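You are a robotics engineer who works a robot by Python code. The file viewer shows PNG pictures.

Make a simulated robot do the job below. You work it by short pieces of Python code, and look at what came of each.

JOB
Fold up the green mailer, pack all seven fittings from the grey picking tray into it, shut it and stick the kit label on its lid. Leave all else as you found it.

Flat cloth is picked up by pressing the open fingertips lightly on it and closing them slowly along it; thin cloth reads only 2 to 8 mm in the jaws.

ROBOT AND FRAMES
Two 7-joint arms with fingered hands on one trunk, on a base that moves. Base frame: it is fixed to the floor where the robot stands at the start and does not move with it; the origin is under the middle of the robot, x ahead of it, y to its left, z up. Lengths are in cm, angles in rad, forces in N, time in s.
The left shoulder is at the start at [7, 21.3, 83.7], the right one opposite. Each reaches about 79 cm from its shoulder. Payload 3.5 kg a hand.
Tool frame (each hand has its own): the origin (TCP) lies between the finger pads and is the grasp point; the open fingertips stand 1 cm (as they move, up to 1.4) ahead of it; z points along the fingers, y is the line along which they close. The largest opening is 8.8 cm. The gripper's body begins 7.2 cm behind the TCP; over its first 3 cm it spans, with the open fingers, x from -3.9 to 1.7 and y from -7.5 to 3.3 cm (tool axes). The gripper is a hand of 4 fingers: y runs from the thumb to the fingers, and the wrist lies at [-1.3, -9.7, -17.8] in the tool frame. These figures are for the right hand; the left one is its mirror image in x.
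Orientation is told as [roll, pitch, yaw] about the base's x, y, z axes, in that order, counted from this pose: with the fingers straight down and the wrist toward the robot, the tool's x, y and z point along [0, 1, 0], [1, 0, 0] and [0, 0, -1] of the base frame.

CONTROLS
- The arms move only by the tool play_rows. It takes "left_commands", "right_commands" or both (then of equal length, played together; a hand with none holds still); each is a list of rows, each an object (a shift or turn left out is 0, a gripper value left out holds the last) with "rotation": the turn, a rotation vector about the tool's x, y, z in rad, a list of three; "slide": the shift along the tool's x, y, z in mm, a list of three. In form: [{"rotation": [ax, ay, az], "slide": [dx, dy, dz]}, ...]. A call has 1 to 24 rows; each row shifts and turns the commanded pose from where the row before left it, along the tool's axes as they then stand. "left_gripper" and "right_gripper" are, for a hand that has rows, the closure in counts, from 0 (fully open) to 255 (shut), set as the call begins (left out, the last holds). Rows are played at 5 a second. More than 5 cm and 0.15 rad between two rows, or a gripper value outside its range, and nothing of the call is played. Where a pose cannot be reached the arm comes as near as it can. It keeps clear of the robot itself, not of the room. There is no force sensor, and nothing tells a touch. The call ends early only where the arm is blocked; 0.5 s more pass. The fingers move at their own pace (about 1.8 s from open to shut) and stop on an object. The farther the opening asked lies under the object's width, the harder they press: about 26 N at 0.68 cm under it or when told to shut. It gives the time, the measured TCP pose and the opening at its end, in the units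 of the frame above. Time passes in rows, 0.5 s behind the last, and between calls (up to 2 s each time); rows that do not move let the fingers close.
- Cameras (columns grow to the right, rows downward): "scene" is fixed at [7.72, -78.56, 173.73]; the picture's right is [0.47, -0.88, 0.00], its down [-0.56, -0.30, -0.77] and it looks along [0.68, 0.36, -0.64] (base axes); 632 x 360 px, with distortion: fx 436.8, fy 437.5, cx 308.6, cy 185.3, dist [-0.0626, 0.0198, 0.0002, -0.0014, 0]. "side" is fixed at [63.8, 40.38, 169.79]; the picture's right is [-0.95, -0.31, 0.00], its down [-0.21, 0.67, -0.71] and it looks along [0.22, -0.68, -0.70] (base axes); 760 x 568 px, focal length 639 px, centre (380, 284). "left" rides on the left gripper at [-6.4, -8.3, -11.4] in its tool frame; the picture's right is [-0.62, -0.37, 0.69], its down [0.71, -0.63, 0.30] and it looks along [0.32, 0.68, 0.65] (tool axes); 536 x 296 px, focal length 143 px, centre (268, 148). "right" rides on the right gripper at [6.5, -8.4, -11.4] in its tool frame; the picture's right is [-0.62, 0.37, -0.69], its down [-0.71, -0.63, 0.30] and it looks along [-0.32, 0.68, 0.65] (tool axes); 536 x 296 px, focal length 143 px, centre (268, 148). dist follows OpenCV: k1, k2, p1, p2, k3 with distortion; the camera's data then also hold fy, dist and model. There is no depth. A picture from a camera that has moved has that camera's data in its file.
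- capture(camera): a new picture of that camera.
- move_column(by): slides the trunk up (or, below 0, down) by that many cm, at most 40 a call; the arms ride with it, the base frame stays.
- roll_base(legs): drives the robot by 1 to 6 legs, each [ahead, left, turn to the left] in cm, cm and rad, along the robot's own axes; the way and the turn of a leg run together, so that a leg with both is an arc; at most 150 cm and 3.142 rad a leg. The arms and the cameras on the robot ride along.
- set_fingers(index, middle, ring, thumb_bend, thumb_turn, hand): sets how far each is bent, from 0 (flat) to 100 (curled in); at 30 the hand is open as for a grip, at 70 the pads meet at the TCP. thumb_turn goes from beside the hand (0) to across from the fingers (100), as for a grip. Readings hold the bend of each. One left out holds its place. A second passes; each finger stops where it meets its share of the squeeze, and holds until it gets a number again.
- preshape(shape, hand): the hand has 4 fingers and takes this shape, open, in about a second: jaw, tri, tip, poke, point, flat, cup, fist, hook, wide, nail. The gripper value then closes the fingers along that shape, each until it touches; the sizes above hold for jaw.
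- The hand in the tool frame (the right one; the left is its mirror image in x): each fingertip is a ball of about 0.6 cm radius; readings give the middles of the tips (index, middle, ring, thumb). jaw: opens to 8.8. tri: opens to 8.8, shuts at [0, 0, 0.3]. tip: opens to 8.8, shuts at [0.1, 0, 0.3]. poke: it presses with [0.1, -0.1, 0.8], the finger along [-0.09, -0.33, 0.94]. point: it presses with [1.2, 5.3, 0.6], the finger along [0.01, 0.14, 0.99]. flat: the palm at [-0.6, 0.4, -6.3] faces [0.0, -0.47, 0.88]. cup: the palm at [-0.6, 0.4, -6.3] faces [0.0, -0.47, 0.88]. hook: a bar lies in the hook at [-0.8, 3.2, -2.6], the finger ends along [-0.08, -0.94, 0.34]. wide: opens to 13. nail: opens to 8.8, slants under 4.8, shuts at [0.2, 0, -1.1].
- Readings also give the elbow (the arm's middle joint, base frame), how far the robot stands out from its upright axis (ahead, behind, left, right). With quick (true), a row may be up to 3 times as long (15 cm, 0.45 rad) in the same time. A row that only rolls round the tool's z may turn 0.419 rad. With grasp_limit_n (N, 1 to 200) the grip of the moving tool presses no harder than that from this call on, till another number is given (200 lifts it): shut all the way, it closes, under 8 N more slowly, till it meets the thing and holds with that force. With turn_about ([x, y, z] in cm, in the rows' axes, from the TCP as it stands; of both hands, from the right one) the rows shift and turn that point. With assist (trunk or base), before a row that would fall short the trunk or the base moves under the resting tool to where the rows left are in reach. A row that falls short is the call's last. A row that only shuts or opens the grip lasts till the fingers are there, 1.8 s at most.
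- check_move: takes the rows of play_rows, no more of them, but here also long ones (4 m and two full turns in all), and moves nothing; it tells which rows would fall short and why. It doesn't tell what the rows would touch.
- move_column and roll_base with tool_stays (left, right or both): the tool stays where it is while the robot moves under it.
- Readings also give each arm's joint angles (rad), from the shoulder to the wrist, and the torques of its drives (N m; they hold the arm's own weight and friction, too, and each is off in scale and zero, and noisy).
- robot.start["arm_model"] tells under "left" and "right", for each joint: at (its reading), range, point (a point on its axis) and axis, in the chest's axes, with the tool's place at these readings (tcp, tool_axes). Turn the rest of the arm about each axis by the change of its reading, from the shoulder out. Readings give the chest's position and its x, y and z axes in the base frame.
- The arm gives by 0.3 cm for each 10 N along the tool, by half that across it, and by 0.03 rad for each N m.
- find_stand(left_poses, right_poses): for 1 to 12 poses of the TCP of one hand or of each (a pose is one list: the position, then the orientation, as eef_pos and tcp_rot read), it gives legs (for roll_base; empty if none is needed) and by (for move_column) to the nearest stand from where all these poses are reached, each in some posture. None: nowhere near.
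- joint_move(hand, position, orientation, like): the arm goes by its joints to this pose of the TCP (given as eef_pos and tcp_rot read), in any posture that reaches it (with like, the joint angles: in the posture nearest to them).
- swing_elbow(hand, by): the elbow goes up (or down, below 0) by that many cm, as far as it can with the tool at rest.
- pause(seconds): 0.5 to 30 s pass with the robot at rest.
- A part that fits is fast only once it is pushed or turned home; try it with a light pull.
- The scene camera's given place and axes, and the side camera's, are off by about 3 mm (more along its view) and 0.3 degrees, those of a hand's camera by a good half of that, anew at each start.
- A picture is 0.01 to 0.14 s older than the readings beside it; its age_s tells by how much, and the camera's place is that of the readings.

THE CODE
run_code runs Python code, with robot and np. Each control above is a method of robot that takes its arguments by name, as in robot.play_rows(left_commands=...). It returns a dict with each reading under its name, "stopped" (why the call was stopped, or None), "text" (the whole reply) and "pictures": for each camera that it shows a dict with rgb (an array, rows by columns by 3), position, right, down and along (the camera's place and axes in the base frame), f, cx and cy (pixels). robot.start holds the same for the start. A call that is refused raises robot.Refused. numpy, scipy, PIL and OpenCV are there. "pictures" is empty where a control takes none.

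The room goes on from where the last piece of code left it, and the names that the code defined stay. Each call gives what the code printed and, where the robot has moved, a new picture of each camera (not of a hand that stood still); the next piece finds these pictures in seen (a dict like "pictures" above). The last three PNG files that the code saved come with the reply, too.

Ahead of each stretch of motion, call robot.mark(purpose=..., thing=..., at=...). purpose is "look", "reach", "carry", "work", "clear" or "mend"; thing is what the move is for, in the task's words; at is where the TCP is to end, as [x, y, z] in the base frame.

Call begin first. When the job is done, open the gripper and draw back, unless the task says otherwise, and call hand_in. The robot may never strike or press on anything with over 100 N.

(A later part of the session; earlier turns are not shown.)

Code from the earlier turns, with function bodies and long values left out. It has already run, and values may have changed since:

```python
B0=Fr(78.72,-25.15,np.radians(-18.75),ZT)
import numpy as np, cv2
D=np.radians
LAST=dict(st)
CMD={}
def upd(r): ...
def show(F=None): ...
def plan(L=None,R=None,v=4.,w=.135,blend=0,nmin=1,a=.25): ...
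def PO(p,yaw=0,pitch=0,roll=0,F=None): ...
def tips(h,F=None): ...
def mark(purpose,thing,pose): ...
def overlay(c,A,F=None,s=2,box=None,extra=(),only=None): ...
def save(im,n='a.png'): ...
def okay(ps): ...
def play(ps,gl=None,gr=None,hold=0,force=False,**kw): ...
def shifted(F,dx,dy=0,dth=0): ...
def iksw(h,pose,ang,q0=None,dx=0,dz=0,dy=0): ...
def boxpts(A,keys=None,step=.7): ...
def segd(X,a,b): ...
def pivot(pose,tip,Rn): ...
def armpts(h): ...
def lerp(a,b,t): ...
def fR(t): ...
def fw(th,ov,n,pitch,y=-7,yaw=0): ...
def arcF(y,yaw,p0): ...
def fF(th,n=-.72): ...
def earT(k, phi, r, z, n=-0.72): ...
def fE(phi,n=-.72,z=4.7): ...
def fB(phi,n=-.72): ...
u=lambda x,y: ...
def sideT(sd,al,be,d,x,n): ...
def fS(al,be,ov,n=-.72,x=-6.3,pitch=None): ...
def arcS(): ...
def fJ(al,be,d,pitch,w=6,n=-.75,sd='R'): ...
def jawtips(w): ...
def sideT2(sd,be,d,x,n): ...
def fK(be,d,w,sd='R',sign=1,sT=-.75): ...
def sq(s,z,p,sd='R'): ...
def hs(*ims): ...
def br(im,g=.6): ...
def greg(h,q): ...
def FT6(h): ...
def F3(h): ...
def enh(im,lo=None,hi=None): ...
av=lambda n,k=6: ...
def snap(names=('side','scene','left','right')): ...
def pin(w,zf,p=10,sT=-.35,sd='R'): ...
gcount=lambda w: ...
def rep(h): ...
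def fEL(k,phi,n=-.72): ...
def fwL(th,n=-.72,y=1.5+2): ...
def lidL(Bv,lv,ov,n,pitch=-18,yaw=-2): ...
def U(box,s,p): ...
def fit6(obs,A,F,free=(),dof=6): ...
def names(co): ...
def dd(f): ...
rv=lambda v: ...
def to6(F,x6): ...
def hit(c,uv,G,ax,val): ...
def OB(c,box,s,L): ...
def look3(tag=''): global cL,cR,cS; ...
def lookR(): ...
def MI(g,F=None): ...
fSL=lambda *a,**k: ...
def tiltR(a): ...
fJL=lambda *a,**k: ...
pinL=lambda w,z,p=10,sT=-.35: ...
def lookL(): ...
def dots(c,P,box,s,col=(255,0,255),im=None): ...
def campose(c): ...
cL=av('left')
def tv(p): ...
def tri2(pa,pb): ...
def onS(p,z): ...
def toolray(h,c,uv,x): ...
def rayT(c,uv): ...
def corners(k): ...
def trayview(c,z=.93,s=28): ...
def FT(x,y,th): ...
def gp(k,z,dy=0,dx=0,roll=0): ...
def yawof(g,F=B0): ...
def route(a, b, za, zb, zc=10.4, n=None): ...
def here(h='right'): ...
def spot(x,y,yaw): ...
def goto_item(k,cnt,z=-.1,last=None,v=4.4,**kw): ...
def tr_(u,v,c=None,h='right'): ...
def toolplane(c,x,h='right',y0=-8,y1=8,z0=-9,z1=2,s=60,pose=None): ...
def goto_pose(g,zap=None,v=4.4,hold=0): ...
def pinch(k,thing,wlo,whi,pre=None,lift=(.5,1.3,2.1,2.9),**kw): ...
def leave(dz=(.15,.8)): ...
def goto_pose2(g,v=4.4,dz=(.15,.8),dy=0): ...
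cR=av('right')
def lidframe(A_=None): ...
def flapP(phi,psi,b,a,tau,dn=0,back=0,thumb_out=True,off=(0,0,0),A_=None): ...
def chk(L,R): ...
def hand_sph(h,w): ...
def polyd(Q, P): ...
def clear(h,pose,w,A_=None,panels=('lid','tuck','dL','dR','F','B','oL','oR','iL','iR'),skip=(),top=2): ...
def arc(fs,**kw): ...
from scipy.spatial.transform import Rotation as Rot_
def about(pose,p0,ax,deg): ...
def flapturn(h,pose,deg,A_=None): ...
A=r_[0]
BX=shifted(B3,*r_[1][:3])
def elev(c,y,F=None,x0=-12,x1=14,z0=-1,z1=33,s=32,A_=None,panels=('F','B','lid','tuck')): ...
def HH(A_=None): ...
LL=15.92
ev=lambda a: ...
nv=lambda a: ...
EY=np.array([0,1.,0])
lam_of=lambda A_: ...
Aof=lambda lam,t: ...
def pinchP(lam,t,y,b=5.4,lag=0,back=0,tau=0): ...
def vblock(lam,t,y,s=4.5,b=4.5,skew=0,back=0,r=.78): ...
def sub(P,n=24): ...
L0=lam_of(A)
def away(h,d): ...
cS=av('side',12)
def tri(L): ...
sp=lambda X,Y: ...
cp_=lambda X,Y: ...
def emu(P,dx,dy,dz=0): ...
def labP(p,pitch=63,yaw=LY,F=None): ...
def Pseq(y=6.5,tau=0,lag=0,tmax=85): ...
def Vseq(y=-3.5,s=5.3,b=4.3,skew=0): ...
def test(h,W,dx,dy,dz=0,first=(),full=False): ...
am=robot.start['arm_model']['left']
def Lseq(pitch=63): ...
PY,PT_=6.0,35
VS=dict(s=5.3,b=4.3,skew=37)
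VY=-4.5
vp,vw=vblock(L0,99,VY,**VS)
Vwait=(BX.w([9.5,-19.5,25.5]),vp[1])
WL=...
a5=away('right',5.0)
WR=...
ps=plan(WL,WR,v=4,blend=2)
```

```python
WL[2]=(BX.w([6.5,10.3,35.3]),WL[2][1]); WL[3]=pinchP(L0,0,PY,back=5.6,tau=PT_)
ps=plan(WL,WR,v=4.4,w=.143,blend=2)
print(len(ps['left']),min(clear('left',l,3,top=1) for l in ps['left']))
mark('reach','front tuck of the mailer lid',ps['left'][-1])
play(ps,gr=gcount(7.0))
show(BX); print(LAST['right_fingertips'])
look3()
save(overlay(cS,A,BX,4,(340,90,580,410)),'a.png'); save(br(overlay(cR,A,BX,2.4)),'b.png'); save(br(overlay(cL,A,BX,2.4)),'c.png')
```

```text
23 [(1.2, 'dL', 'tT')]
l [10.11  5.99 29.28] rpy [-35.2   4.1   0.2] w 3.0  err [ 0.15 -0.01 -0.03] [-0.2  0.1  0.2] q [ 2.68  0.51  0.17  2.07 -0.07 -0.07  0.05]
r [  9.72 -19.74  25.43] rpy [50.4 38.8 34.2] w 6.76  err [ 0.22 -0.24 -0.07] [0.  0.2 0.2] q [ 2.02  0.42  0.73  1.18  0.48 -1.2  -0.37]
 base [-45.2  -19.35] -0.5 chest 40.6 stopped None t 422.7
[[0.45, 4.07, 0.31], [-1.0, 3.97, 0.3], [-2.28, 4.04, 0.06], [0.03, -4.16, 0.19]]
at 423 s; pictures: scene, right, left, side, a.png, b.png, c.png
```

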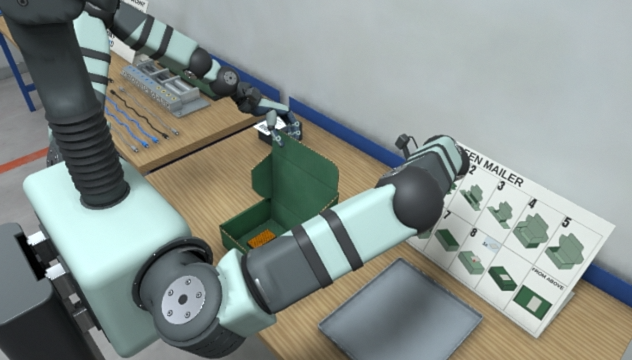

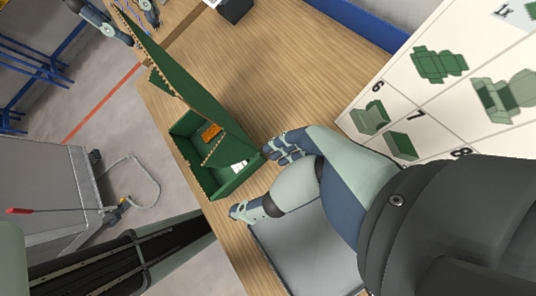

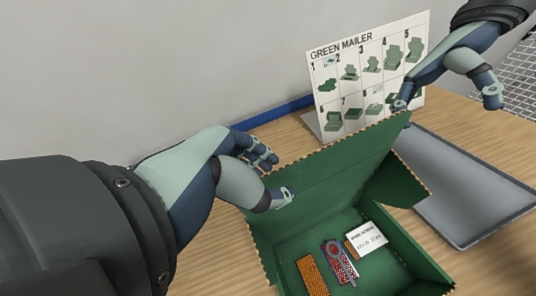

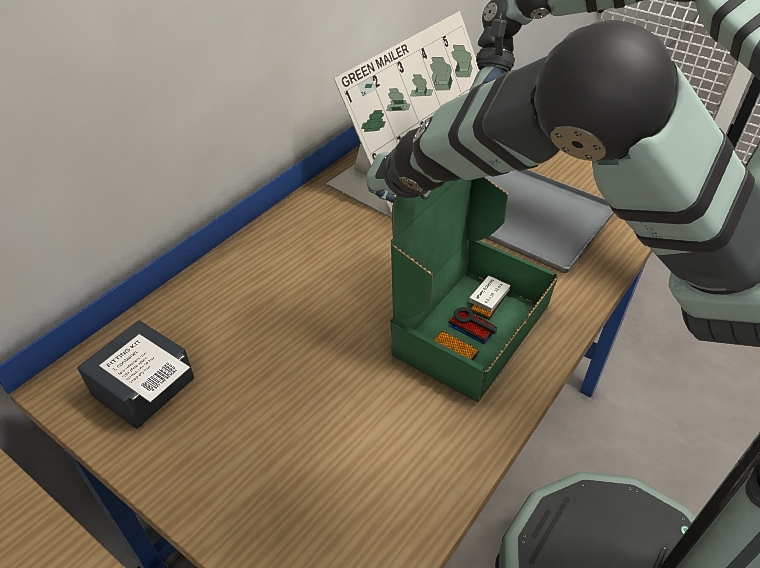

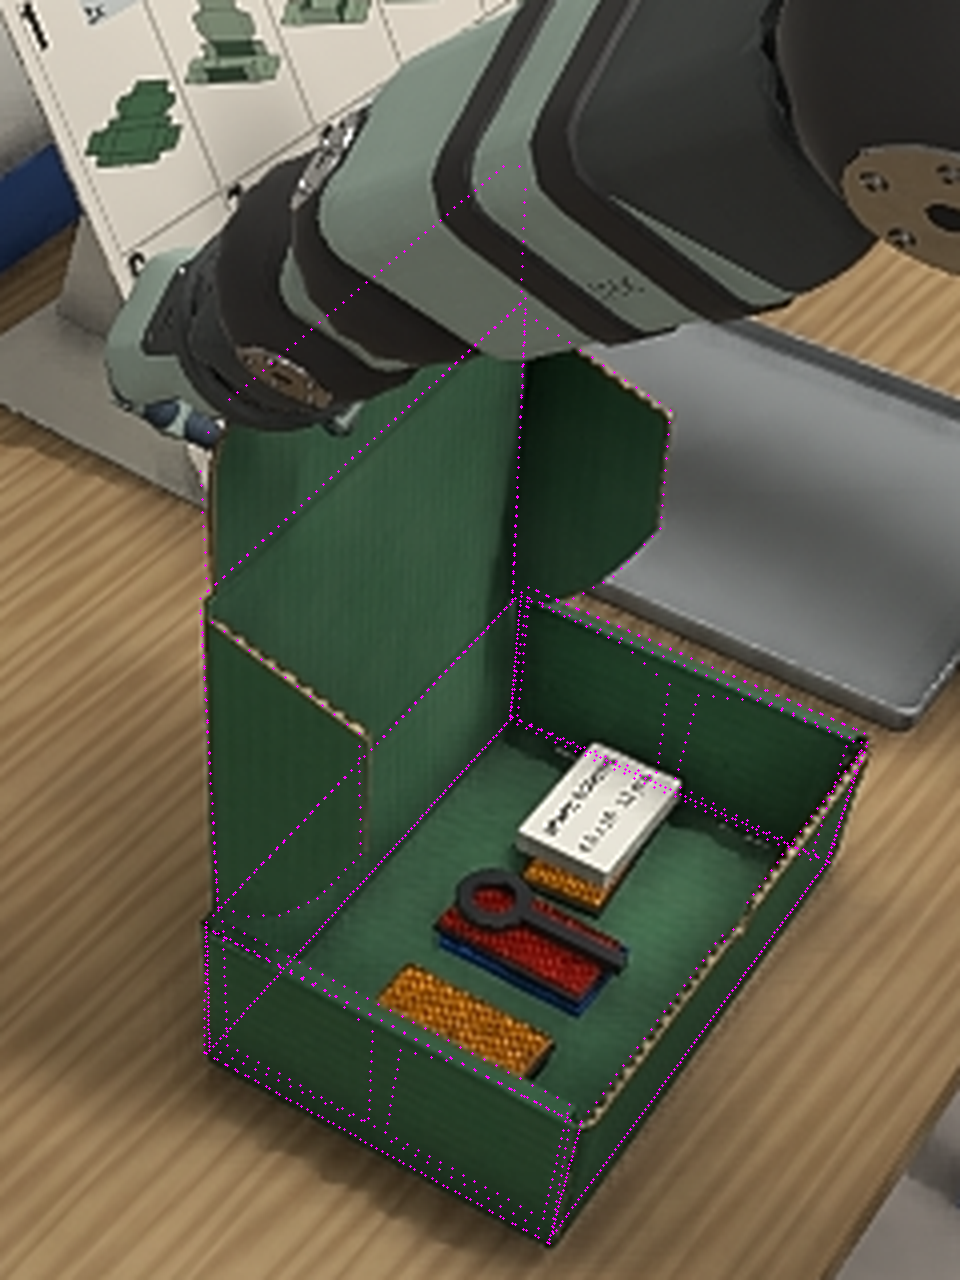

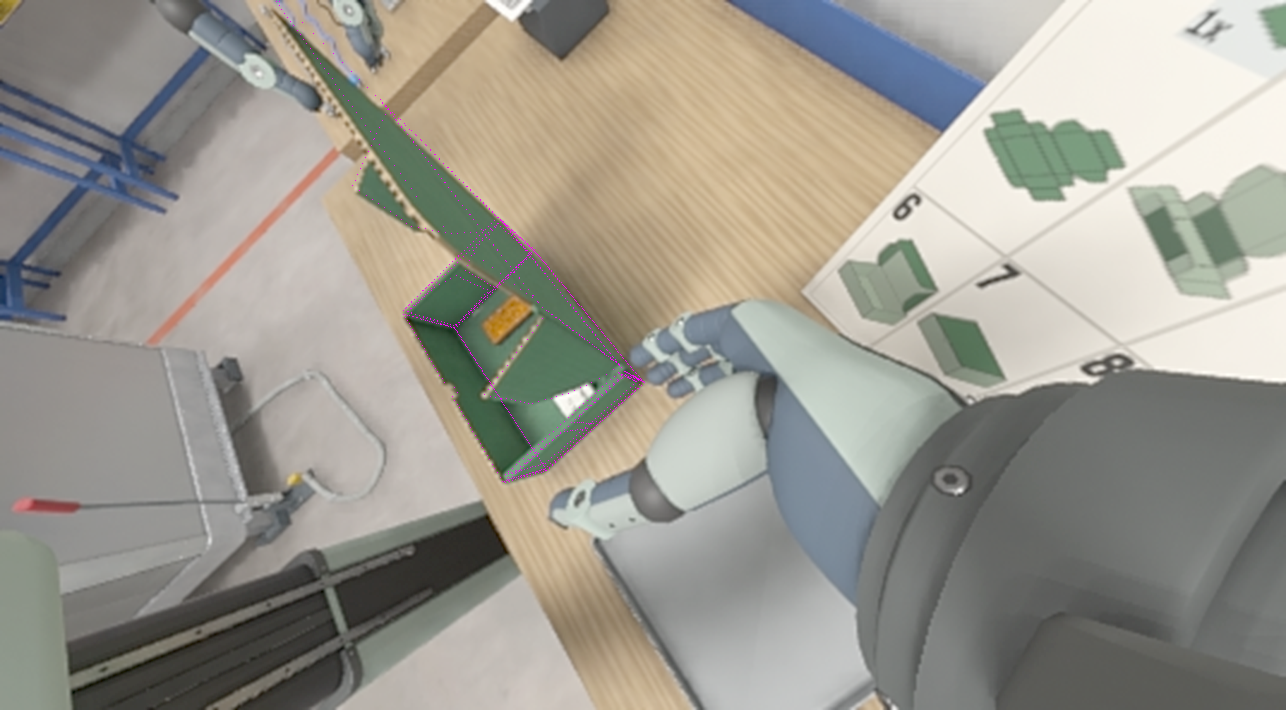

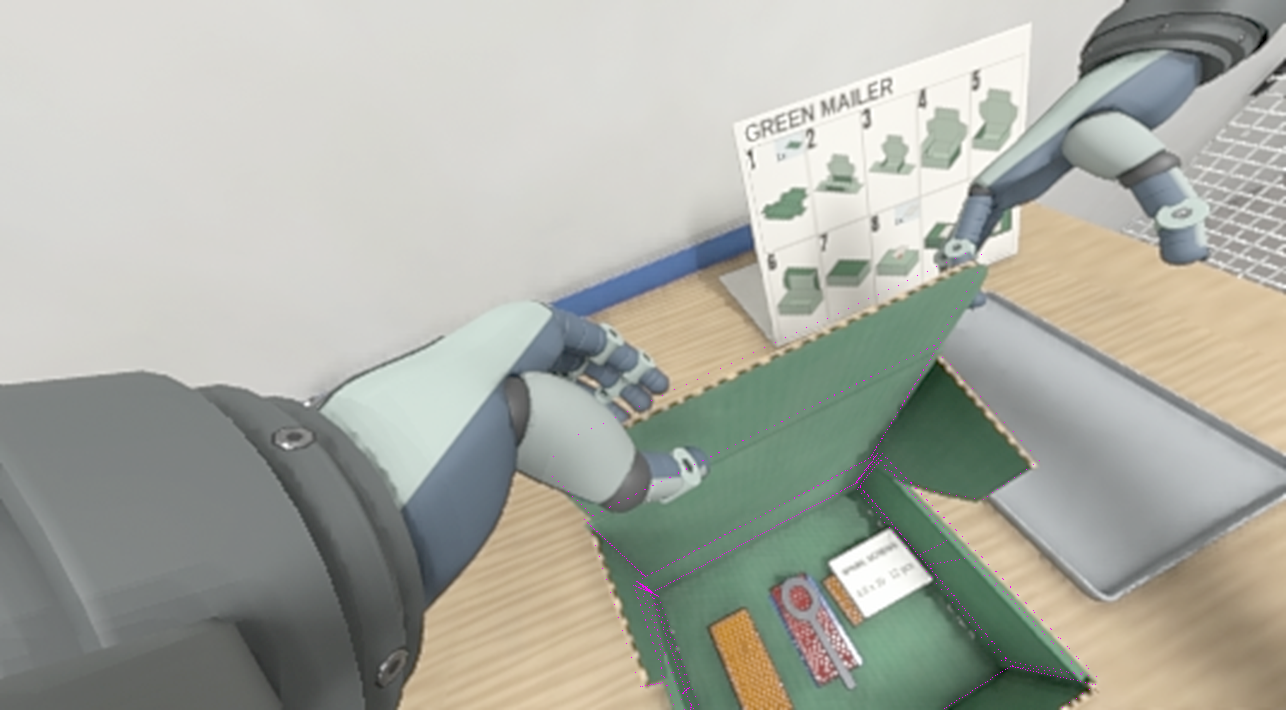

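```python
lead=lambda t:min(10,t*1.2)*(1 if t<60 else max(0,(96-t)/36))
PP=lambda t:pinchP(L0,t,PY,lag=-lead(t),tau=PT_)
ts=[2,5.5,9,17,25,33,41,48,52]
ok=okay({'left':[PP(t) for t in ts+[60,68,76,84,90,96]]}); print(ok)
if ok[0]:
    play({'left':[CMD['left']]},gl=255,hold=2,grasp_limit_n=20)
    mark('work','front tuck of the mailer lid',PP(95))
    play({'left':[PP(t) for t in ts]})
    show(BX); print(np.round(tips('left',BX),2))
    look3(); A2=Aof(L0,52)
    save(overlay(cS,A2,BX,4,(340,90,580,410)),'a.png'); save(br(overlay(cR,A2,BX,2.4)),'b.png'); save(br(overlay(cL,A2,BX,2.4)),'c.png')
```

```text
(True, 'every row is in reach')
l [ 5.43  5.98 28.08] rpy [-35.1 -58.5   0.4] w 0.14  err [-0.14 -0.02  0.54] [-0.1 -0.5  0.3] q [ 1.64  1.02  0.49  2.4  -1.38  0.35 -2.06]
r [  9.65 -19.76  25.59] rpy [50.3 38.8 34.2] w 6.76  err [ 0.15 -0.26  0.09] [-0.1  0.2  0.3] q [ 2.02  0.42  0.74  1.18  0.49 -1.2  -0.38]
 base [-45.2  -19.35] -0.5 chest 40.7 stopped None t 427.2
[[ 5.81  5.49 28.6 ]
 [ 6.18  6.5  28.07]
 [ 6.55  7.85 27.47]
 [ 5.19  5.81 27.87]]
at 427 s; pictures: scene, left, side, a.png, b.png, c.png
```

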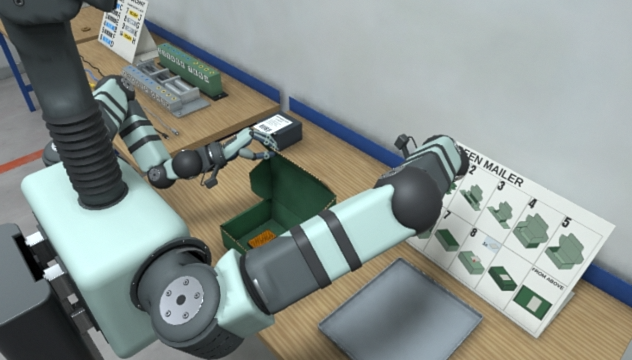

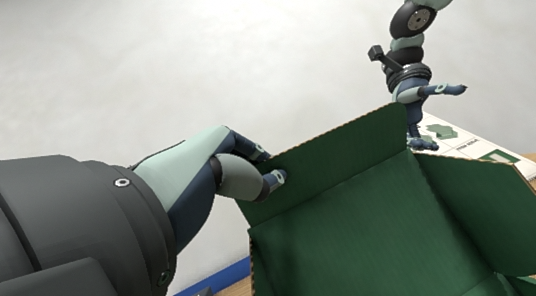

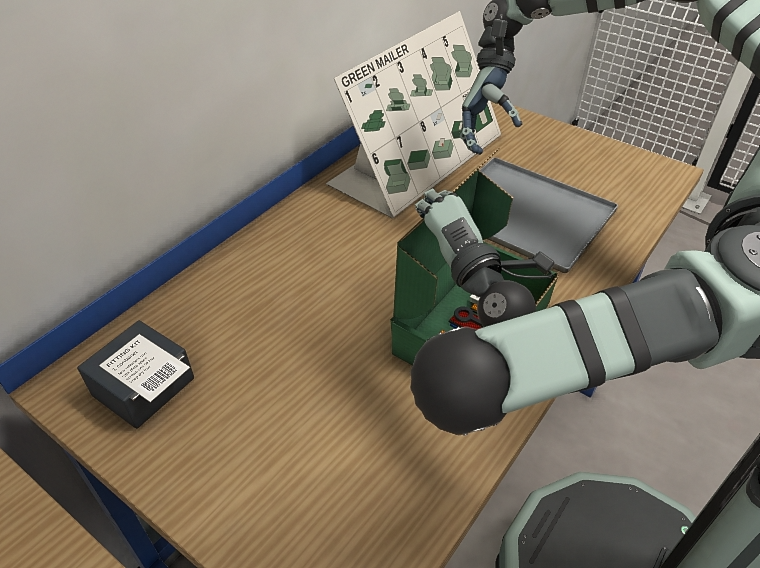

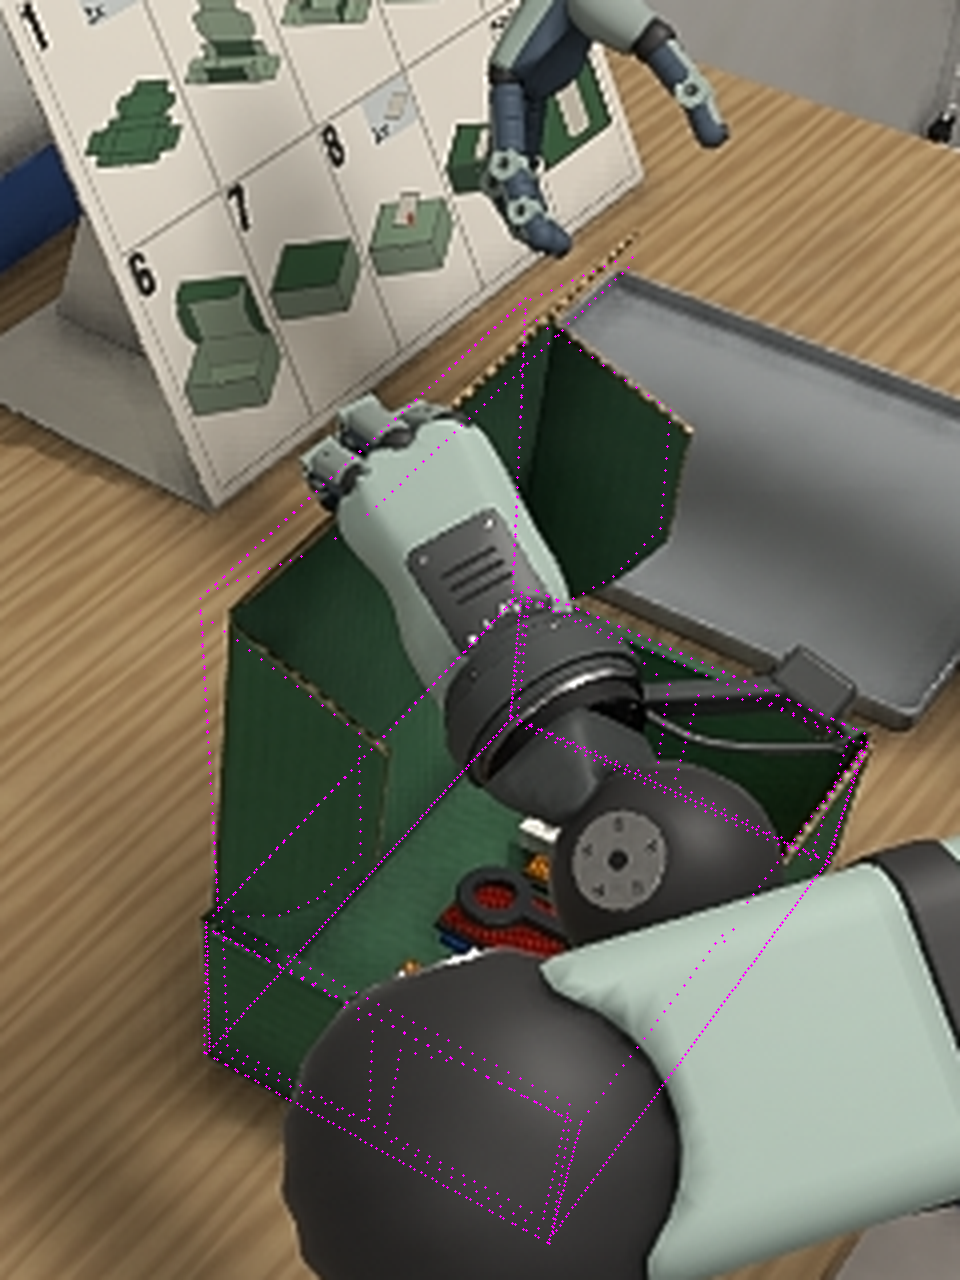

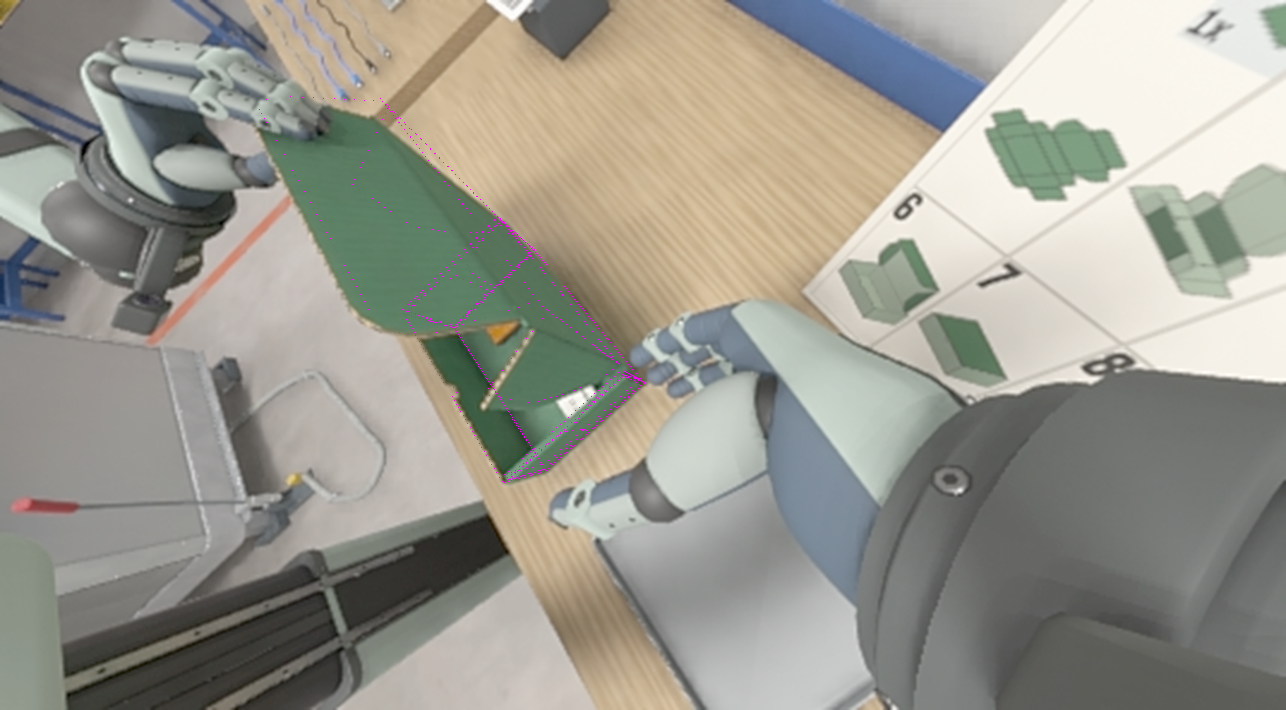

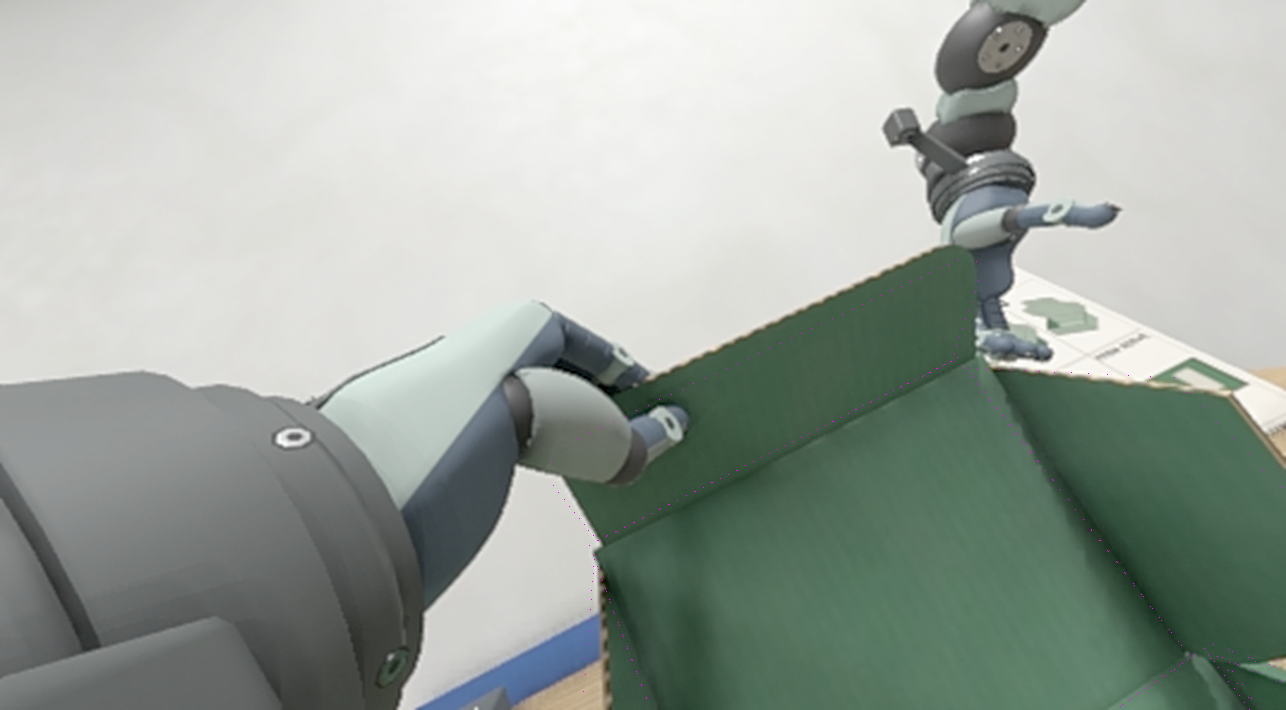

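```python
obs=OB(cS,(340,90),4,[('lid',(32,11.75),(231,610)),('lid',(32,-11.75),(552,318)),('dR',(28.9,-18.68),(692,430)),('dL',(28.9,18.68),(388,750)),('base',(8.2,12.78),(208,1054))])
obs+=OB(cR,(0,0),2.4,[('tuck',(39.2,-9.4),(355,312)),('lid',(32,-11.3),(520,322)),('base',(-8.2,-12.78),(545,473))])
obs+=OB(cL,(0,0),2.4,[('tuck',(39.2,-9.4),(945,246)),('lid',(32,-11.3),(975,357)),('lid',(32,11.3),(604,543))])
r_=fit6(obs,A2,BX,free=('lid','tuck'),dof=3)
print(LAST['left_joint torques'],np.round(B0.l(np.array(LAST['left_elbow'])),1))
save(elev(cR,6,A_=r_[0],x0=-8,x1=14,z0=14,z1=36,s=45),'a.png')
```

```text
dx,dy,dth,dz,ry,rx [-0.06 -0.21 -0.09] {'lid': np.float64(2.1), 'tuck': np.float64(34.4)}
res [-0.1 -0.8  0.6 -3.2  0.5 -1.  -0.7  0.2  0.7 -0.7 -2.8 -0.1  1.7 -1.6  0.6 -0.3  0.1 -3.2 -0.4 -1.2 -2.4  1. ]
[3.69, -0.99, -0.06, 1.06, 1.07, 1.06, -0.2] [-21.1  26.   39.1]
at 427 s; pictures: a.png
```

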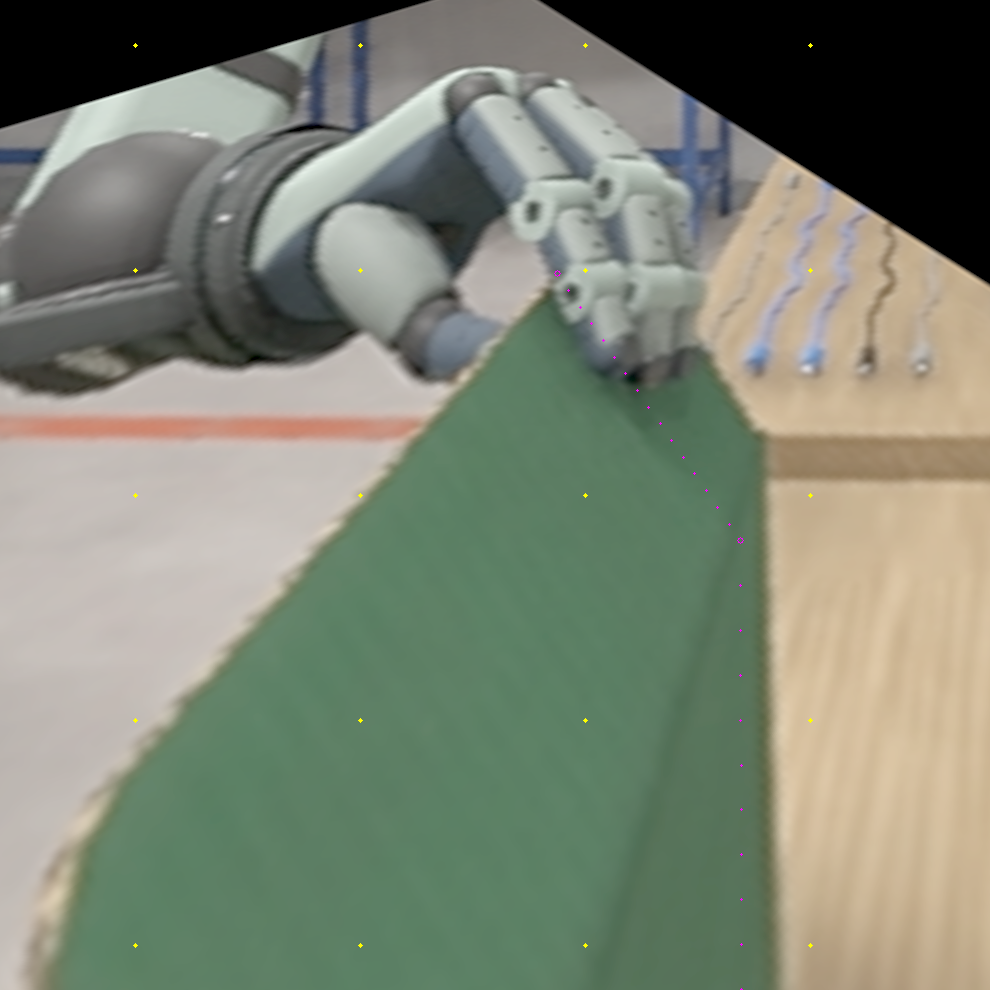

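```python
upd(robot.pause(seconds=.5)); show(BX); print(LAST['left_joint torques'],LAST['left_fingertips'],LAST['left_bend'])
def fk(h,q):
    am=robot.start['arm_model'][h]; R_=np.eye(3); t_=np.zeros(3); P=[];Ax=[]
    for q0,qi,p,a in zip(am['at'],q,am['point'],am['axis']):
        pw=R_@np.array(p)+t_; aw=R_@np.array(a); P.append(pw); Ax.append(aw)
        Q=Rot_.from_rotvec(aw*(qi-q0)).as_matrix(); R_=Q@R_; t_=Q@(t_-pw)+pw
    return np.array(P),np.array(Ax),R_@np.array(am['tcp'])+t_,R_@np.array(am['tool_axes']).T
P_,Ax_,T_,R__=fk('left',LAST['left_joint angles'])
J=np.cross(Ax_,T_-P_)/100
print(np.round(J,3))
print([k for k in LAST if 'chest' in k])
```

```text
l [ 5.51  5.97 28.05] rpy [-35.3 -58.4   0.5] w 0.02  err [-0.06 -0.03  0.51] [-0.2 -0.4  0.3] q [ 1.64  1.02  0.49  2.4  -1.38  0.35 -2.06]
r [  9.64 -19.71  25.56] rpy [50.3 38.8 34.2] w 6.76  err [ 0.14 -0.21  0.06] [-0.1  0.2  0.3] q [ 2.02  0.42  0.74  1.18  0.49 -1.2  -0.38]
 base [-45.2  -19.35] -0.5 chest 40.7 stopped None t 427.8
[4.35, -0.66, 0.32, 1.39, 0.85, 0.82, -0.19] [[-0.61, 0.55, 0.44], [0.75, 0.27, 0.31], [2.4, 0.07, -0.01], [-0.27, -0.43, 0.08]] [68.0, 71.0, 71.0, 68.0, 100.0]
[[ 0.12  0.    0.39]
 [ 0.07  0.38  0.01]
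 [ 0.1  -0.08  0.37]
 [-0.22 -0.2   0.12]
 [-0.07 -0.16 -0.19]
 [ 0.08  0.12 -0.14]
 [-0.01 -0.02  0.02]]
['chest position', 'chest axes']
at 428 s; pictures: scene, side
```

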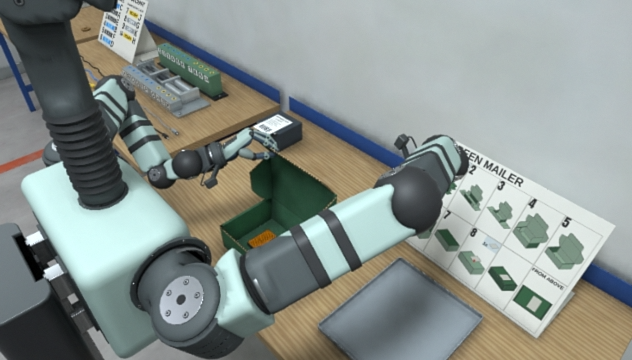

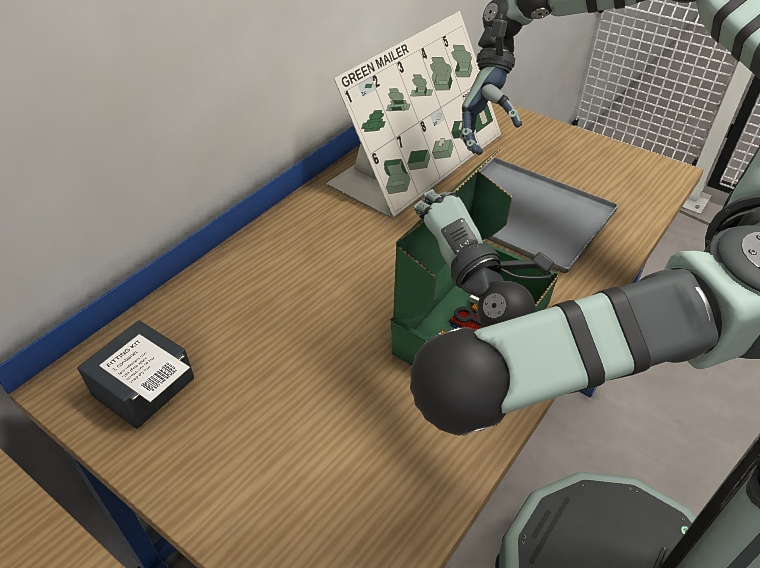

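```python
A=r_[0]; BX=shifted(BX,*r_[1][:3]); pc=BX.l(CMD['left'][0]); print(np.round(pc,2))
Cc=HH()+LL*ev(-1)
d_=pc-Cc; a0=np.degrees(np.arctan2(-d_[0],d_[2])); r0=np.hypot(d_[0],d_[2]); print(a0,r0)
def P2(a,r,hd):
    R_=pinchP(0,hd,PY,tau=PT_)[1]; return BX.w(Cc+r*ev(a)+pc[1]*EY),R_
fr=[.07,.2,.35,.5,.65,.8,.93,1]
W=[P2(a0+(91-a0)*f,r0+(5.25-r0)*min(1,f*1.6),58+(91-58)*f) for f in fr]
ok=okay({'left':W}); print(ok)
if ok[0]:
    play({'left':W})
    show(BX); print(np.round(tips('left',BX),2),LAST['left_joint torques'])
    look3(); A2=Aof(-1,88)
    save(overlay(cS,A2,BX,4,(340,90,580,410)),'a.png'); save(br(overlay(cR,A2,BX,2.4)),'b.png'); save(br(overlay(cL,A2,BX,2.4)),'c.png')
```

```text
[ 5.63  6.22 27.54]
41.14823079785492 4.750203592063972
(True, 'every row is in reach')
l [ 3.41  6.24 24.3 ] rpy [ 131.1  -88.5 -165.7] w 0.02  err [-0.09  0.02  0.43] [ 0.4 -0.4  0.4] q [ 0.78  0.94  1.22  1.95 -1.48 -0.34 -2.29]
r [  9.74 -19.58  25.55] rpy [50.4 38.7 34.2] w 6.76  err [ 0.15 -0.3   0.05] [0.  0.1 0.2] q [ 2.02  0.42  0.74  1.18  0.49 -1.2  -0.38]
 base [-45.2  -19.35] -0.5 chest 40.6 stopped None t 429.8
[[ 3.47  5.78 24.64]
 [ 4.15  6.67 24.69]
 [ 4.89  8.03 24.65]
 [ 3.36  6.01 23.8 ]] [4.4, 4.64, 1.69, 1.55, -0.07, 0.79, 0.03]
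at 430 s; pictures: scene, left, side, a.png, b.png, c.png
```

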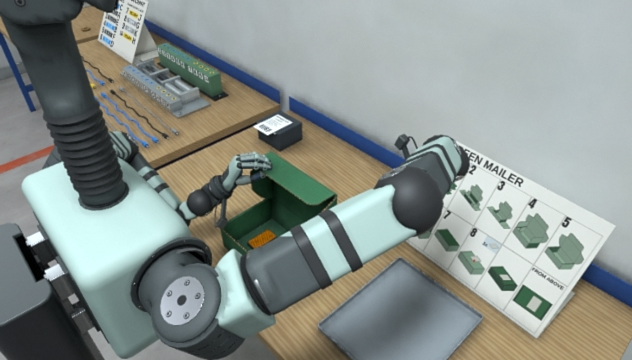

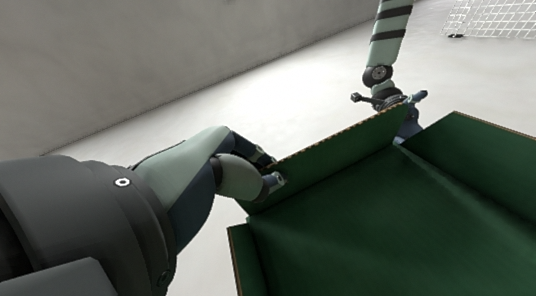

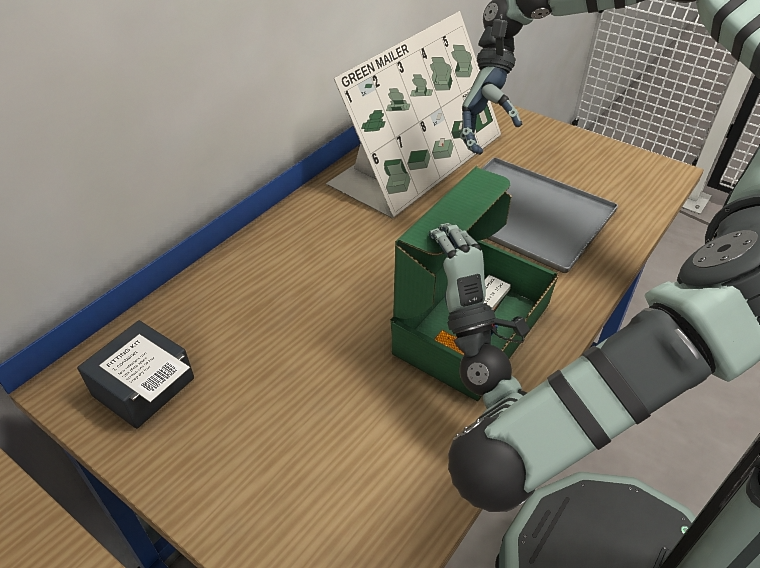

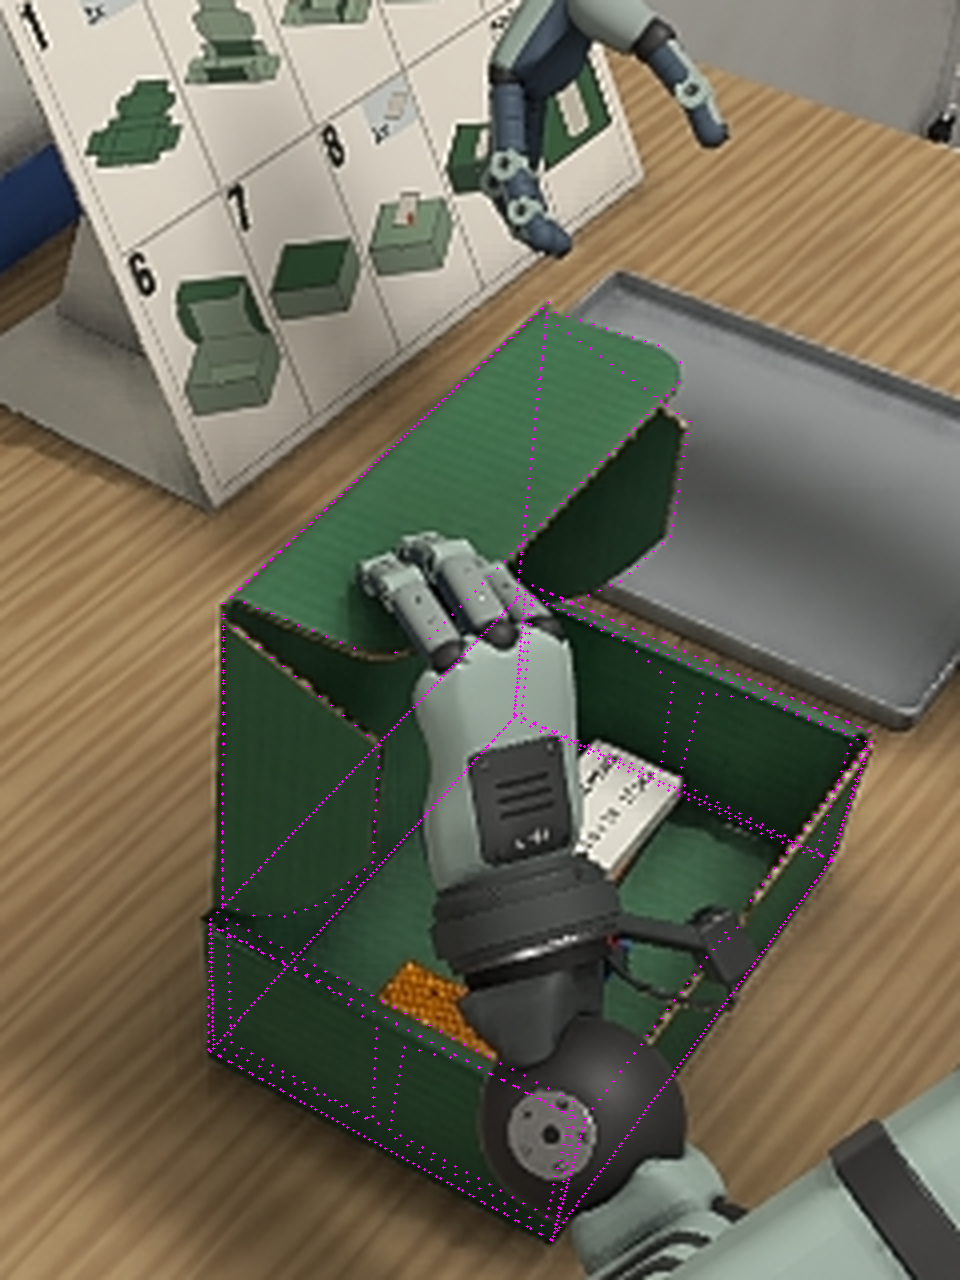

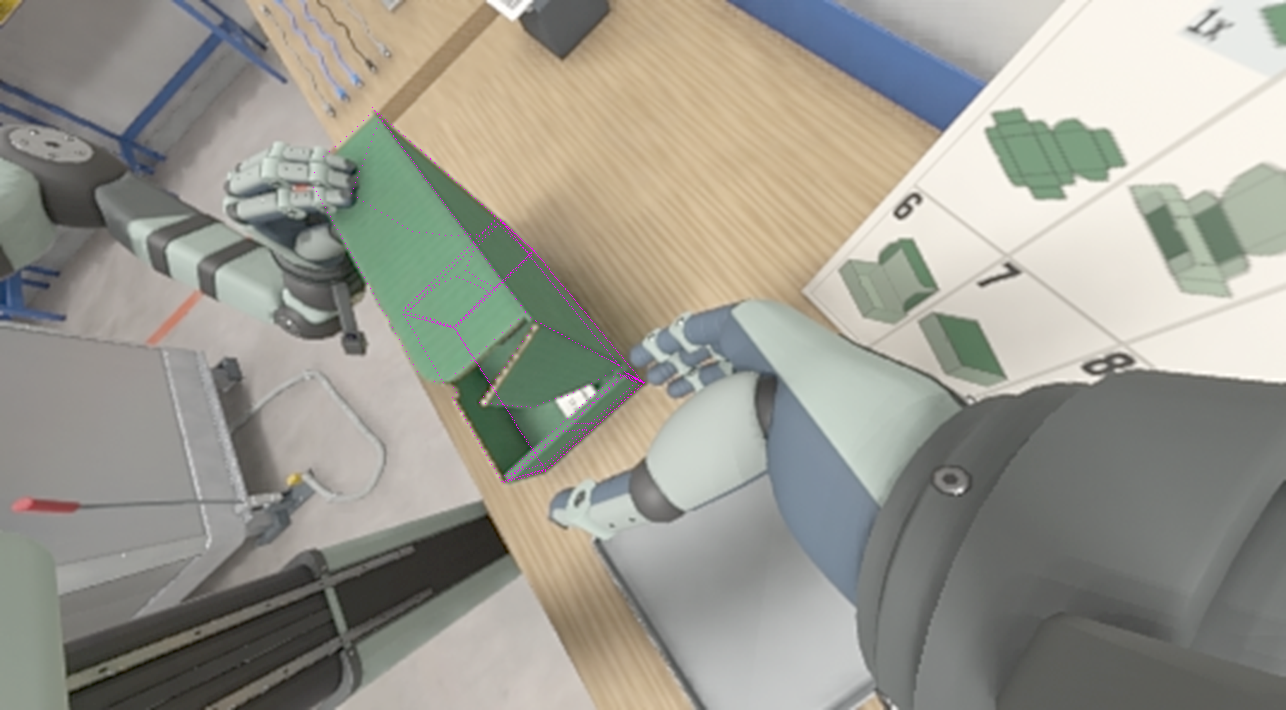

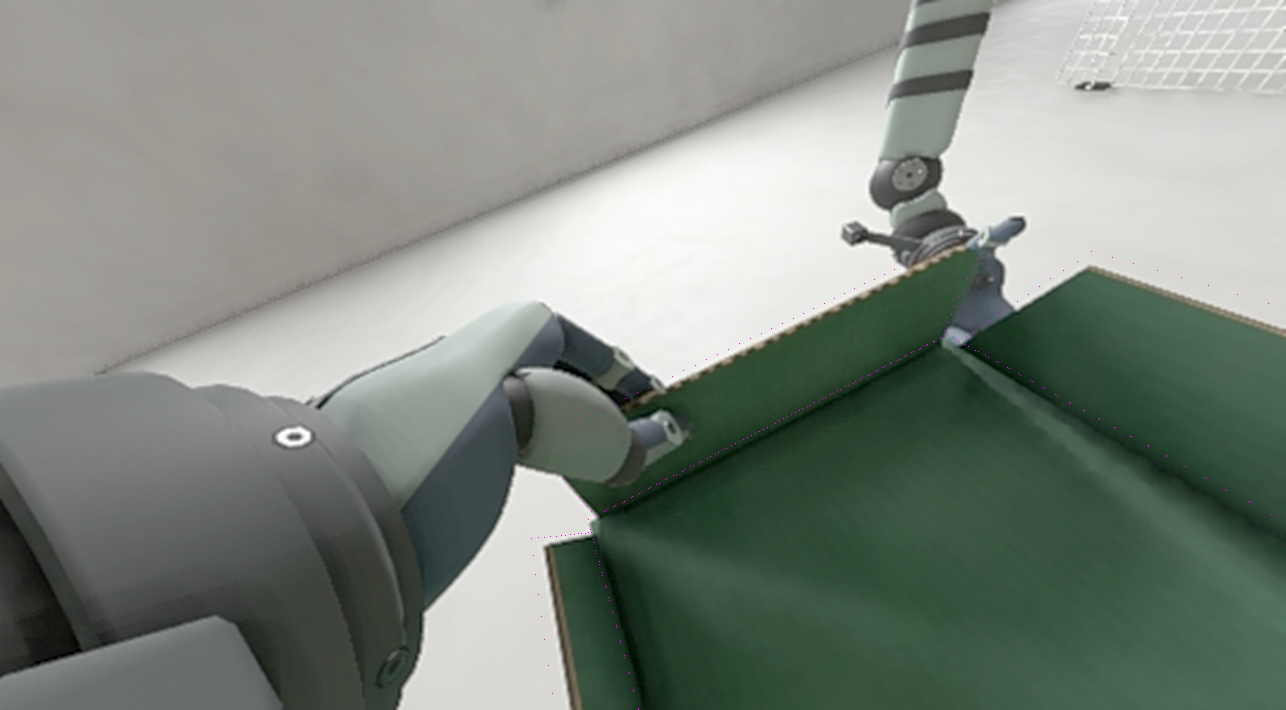

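```python
A=Aof(-1,88); LAM=-1
def VP(lam,up=0,back=0,t=99,A_=None):
    p,R_=vblock(lam,t,VY,back=back,**VS)[0]; return p+BX.R@(up*ev(lam)),R_
def vtips(p,ft=None):
    ft=ft or LAST['right_fingertips']; return np.array([BX.l(p[0]+p[1]@np.array(x)) for x in ft])
def vrel(T_,lam,t):
    C_c=HH()+LL*ev(lam)
    return 'fingers s,n',np.round([[-(q-C_c)@ev(lam),(q-C_c)@nv(lam)] for q in T_[:3]],2).tolist(),'thumb b,n',np.round([(T_[3]-C_c)@ev(lam+t),(T_[3]-C_c)@nv(lam+t)],2).tolist()
print(vrel(vtips(VP(LAM)),LAM,99)); print(vrel(vtips(VP(LAM,up=.7)),LAM,88))
hov=(VP(LAM,up=2.4)[0]+BX.R@np.array([1.6,-1.5,0]),VP(LAM)[1])
WR=[hov,VP(LAM,up=.7)]
ps=plan(None,WR,v=3.2,blend=1.2)
for r in ps['right']: print(np.round(BX.l(r[0]),1),clear('right',r,6.9,top=2))
def hdist(pl,wl,pr,wr):
    _,Xl,rl=hand_sph('left',wl); _,Xr,rr=hand_sph('right',wr); Ql=pl[0]+Xl@pl[1].T; Qr=pr[0]+Xr@pr[1].T
    return round(float((np.linalg.norm(Ql[:,None]-Qr[None],axis=2)-rl[:,None]-rr[None]).min()),1)
print('hands',hdist(CMD['left'],.3,WR[-1],6.9))
print(okay({'right':ps['right']+[VP(l) for l in range(0,73,8)]}))
```

```text
('fingers s,n', [[4.69, 1.01], [5.5, 0.95], [6.18, 1.17]], 'thumb b,n', [4.55, 0.6])
('fingers s,n', [[3.99, 1.01], [4.8, 0.95], [5.48, 1.17]], 'thumb b,n', [4.6, 0.42])
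[  9.5 -18.2  25.4] [(4.5, 'dR', 'iT'), (4.5, 'lid', 'iT')]
[  9.4 -15.5  25.1] [(2.7, 'dR', 'iT'), (2.7, 'lid', 'iT')]
[  9.2 -12.8  24.7] [(2.2, 'dR', 'mT'), (2.2, 'lid', 'iT')]
[  9.  -10.   24.4] [(1.8, 'tuck', 'tT'), (2.0, 'lid', 'rT')]
[ 8.8 -7.3 24.1] [(1.5, 'tuck', 'tT'), (1.9, 'lid', 'iT')]
[ 7.8 -5.2 22.9] [(0.2, 'tuck', 'tT'), (0.9, 'lid', 'iT')]
[ 7.1 -4.6 22.3] [(-0.5, 'tuck', 'tT'), (0.3, 'lid', 'iT')]
hands 9.5
(True, 'every row is in reach')
at 430 s; pictures: scene, side
```

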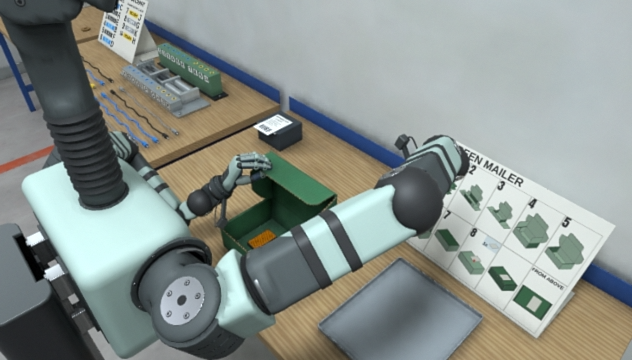

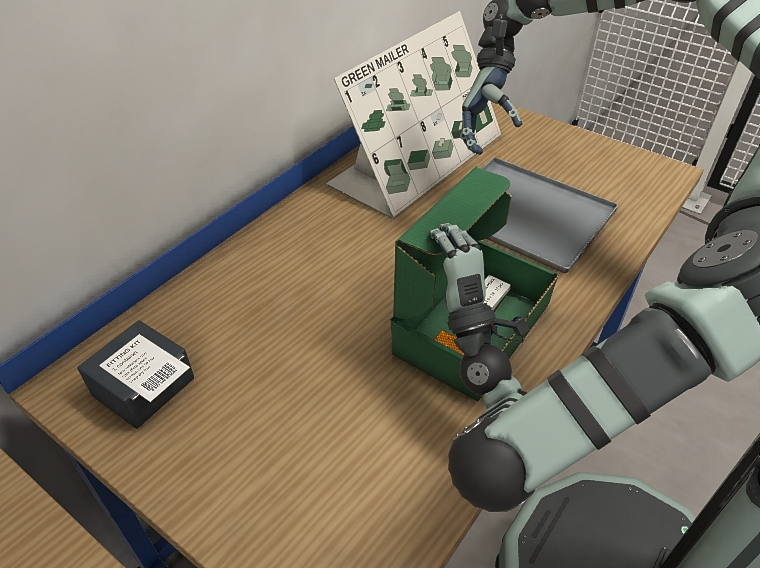

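```python
FTV=np.array([[0.47,4.03,0.3],[-0.95,4.0,0.3],[-2.3,4.04,0.06],[0.0,-4.14,0.17]])
def VP(lam,t=99,nf=.72,nt=.75,ft=None,H_=None):
    ft=FTV if ft is None else np.array(ft)
    p,R_=vblock(lam,99,VY,**VS)[0]; Rl=BX.R.T@R_; C_c=(HH() if H_ is None else H_)+LL*ev(lam)
    f=Rl@ft[1]; th=Rl@ft[3]
    M=np.array([nv(lam)[[0,2]],nv(lam+t)[[0,2]]]); b=np.array([nf+(C_c-f)@nv(lam),nt+(C_c-th)@nv(lam+t)])
    xz=np.linalg.solve(M,b); return BX.w([xz[0],VY,xz[1]]),R_
for t in(88,92,99): print(t,np.round(BX.l(VP(LAM,t)[0]),2),vrel(vtips(VP(LAM,t),FTV.tolist()),LAM,t))
land=VP(LAM,90)
hov=(land[0]+BX.R@np.array([1.5,-1.5,1.6]),land[1])
ps=plan(None,[hov,land],v=3.2,blend=1.2)
print([clear('right',r,6.9,top=1)[0] for r in ps['right']])
mark('reach','mailer lid',land)
play(ps)
show(BX); print(vrel(tips('right',BX),LAM,88))
look3()
save(overlay(cS,A,BX,4,(340,90,580,410)),'a.png'); save(br(overlay(cR,A,BX,2.4)),'b.png')
```

```text
88 [ 6.9  -4.5  22.61] ('fingers s,n', [[3.59, 0.74], [4.43, 0.72], [5.13, 0.92]], 'thumb b,n', [4.83, 0.75])
92 [ 6.9  -4.5  22.28] ('fingers s,n', [[3.93, 0.74], [4.76, 0.72], [5.47, 0.92]], 'thumb b,n', [4.78, 0.75])
99 [ 6.89 -4.5  21.69] ('fingers s,n', [[4.51, 0.74], [5.35, 0.72], [6.05, 0.92]], 'thumb b,n', [4.75, 0.75])
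[(4.5, 'dR', 'iT'), (2.6, 'dR', 'iT'), (2.0, 'dR', 'mT'), (1.8, 'lid', 'iT'), (1.5, 'tuck', 'tT'), (0.4, 'tuck', 'tT'), (-0.3, 'tuck', 'tT')]
l [ 3.66  6.32 24.14] rpy [ 134.5  -88.9 -169. ] w 0.03  err [0.16 0.1  0.27] [ 0.2 -0.1  0.5] q [ 0.78  0.93  1.22  1.95 -1.48 -0.34 -2.29]
r [ 7.01 -4.78 22.51] rpy [48.2 36.2 32.7] w 6.77  err [ 0.11 -0.28  0.06] [0.  0.1 0. ] q [ 1.92  0.26  0.97  1.34  0.46 -0.84 -0.15]
 base [-45.2  -19.35] -0.5 chest 40.6 stopped None t 431.8
('fingers s,n', [[3.74, 0.86], [4.55, 0.8], [5.23, 1.02]], 'thumb b,n', [4.75, 0.67])
at 432 s; pictures: scene, right, left, side, a.png, b.png
```

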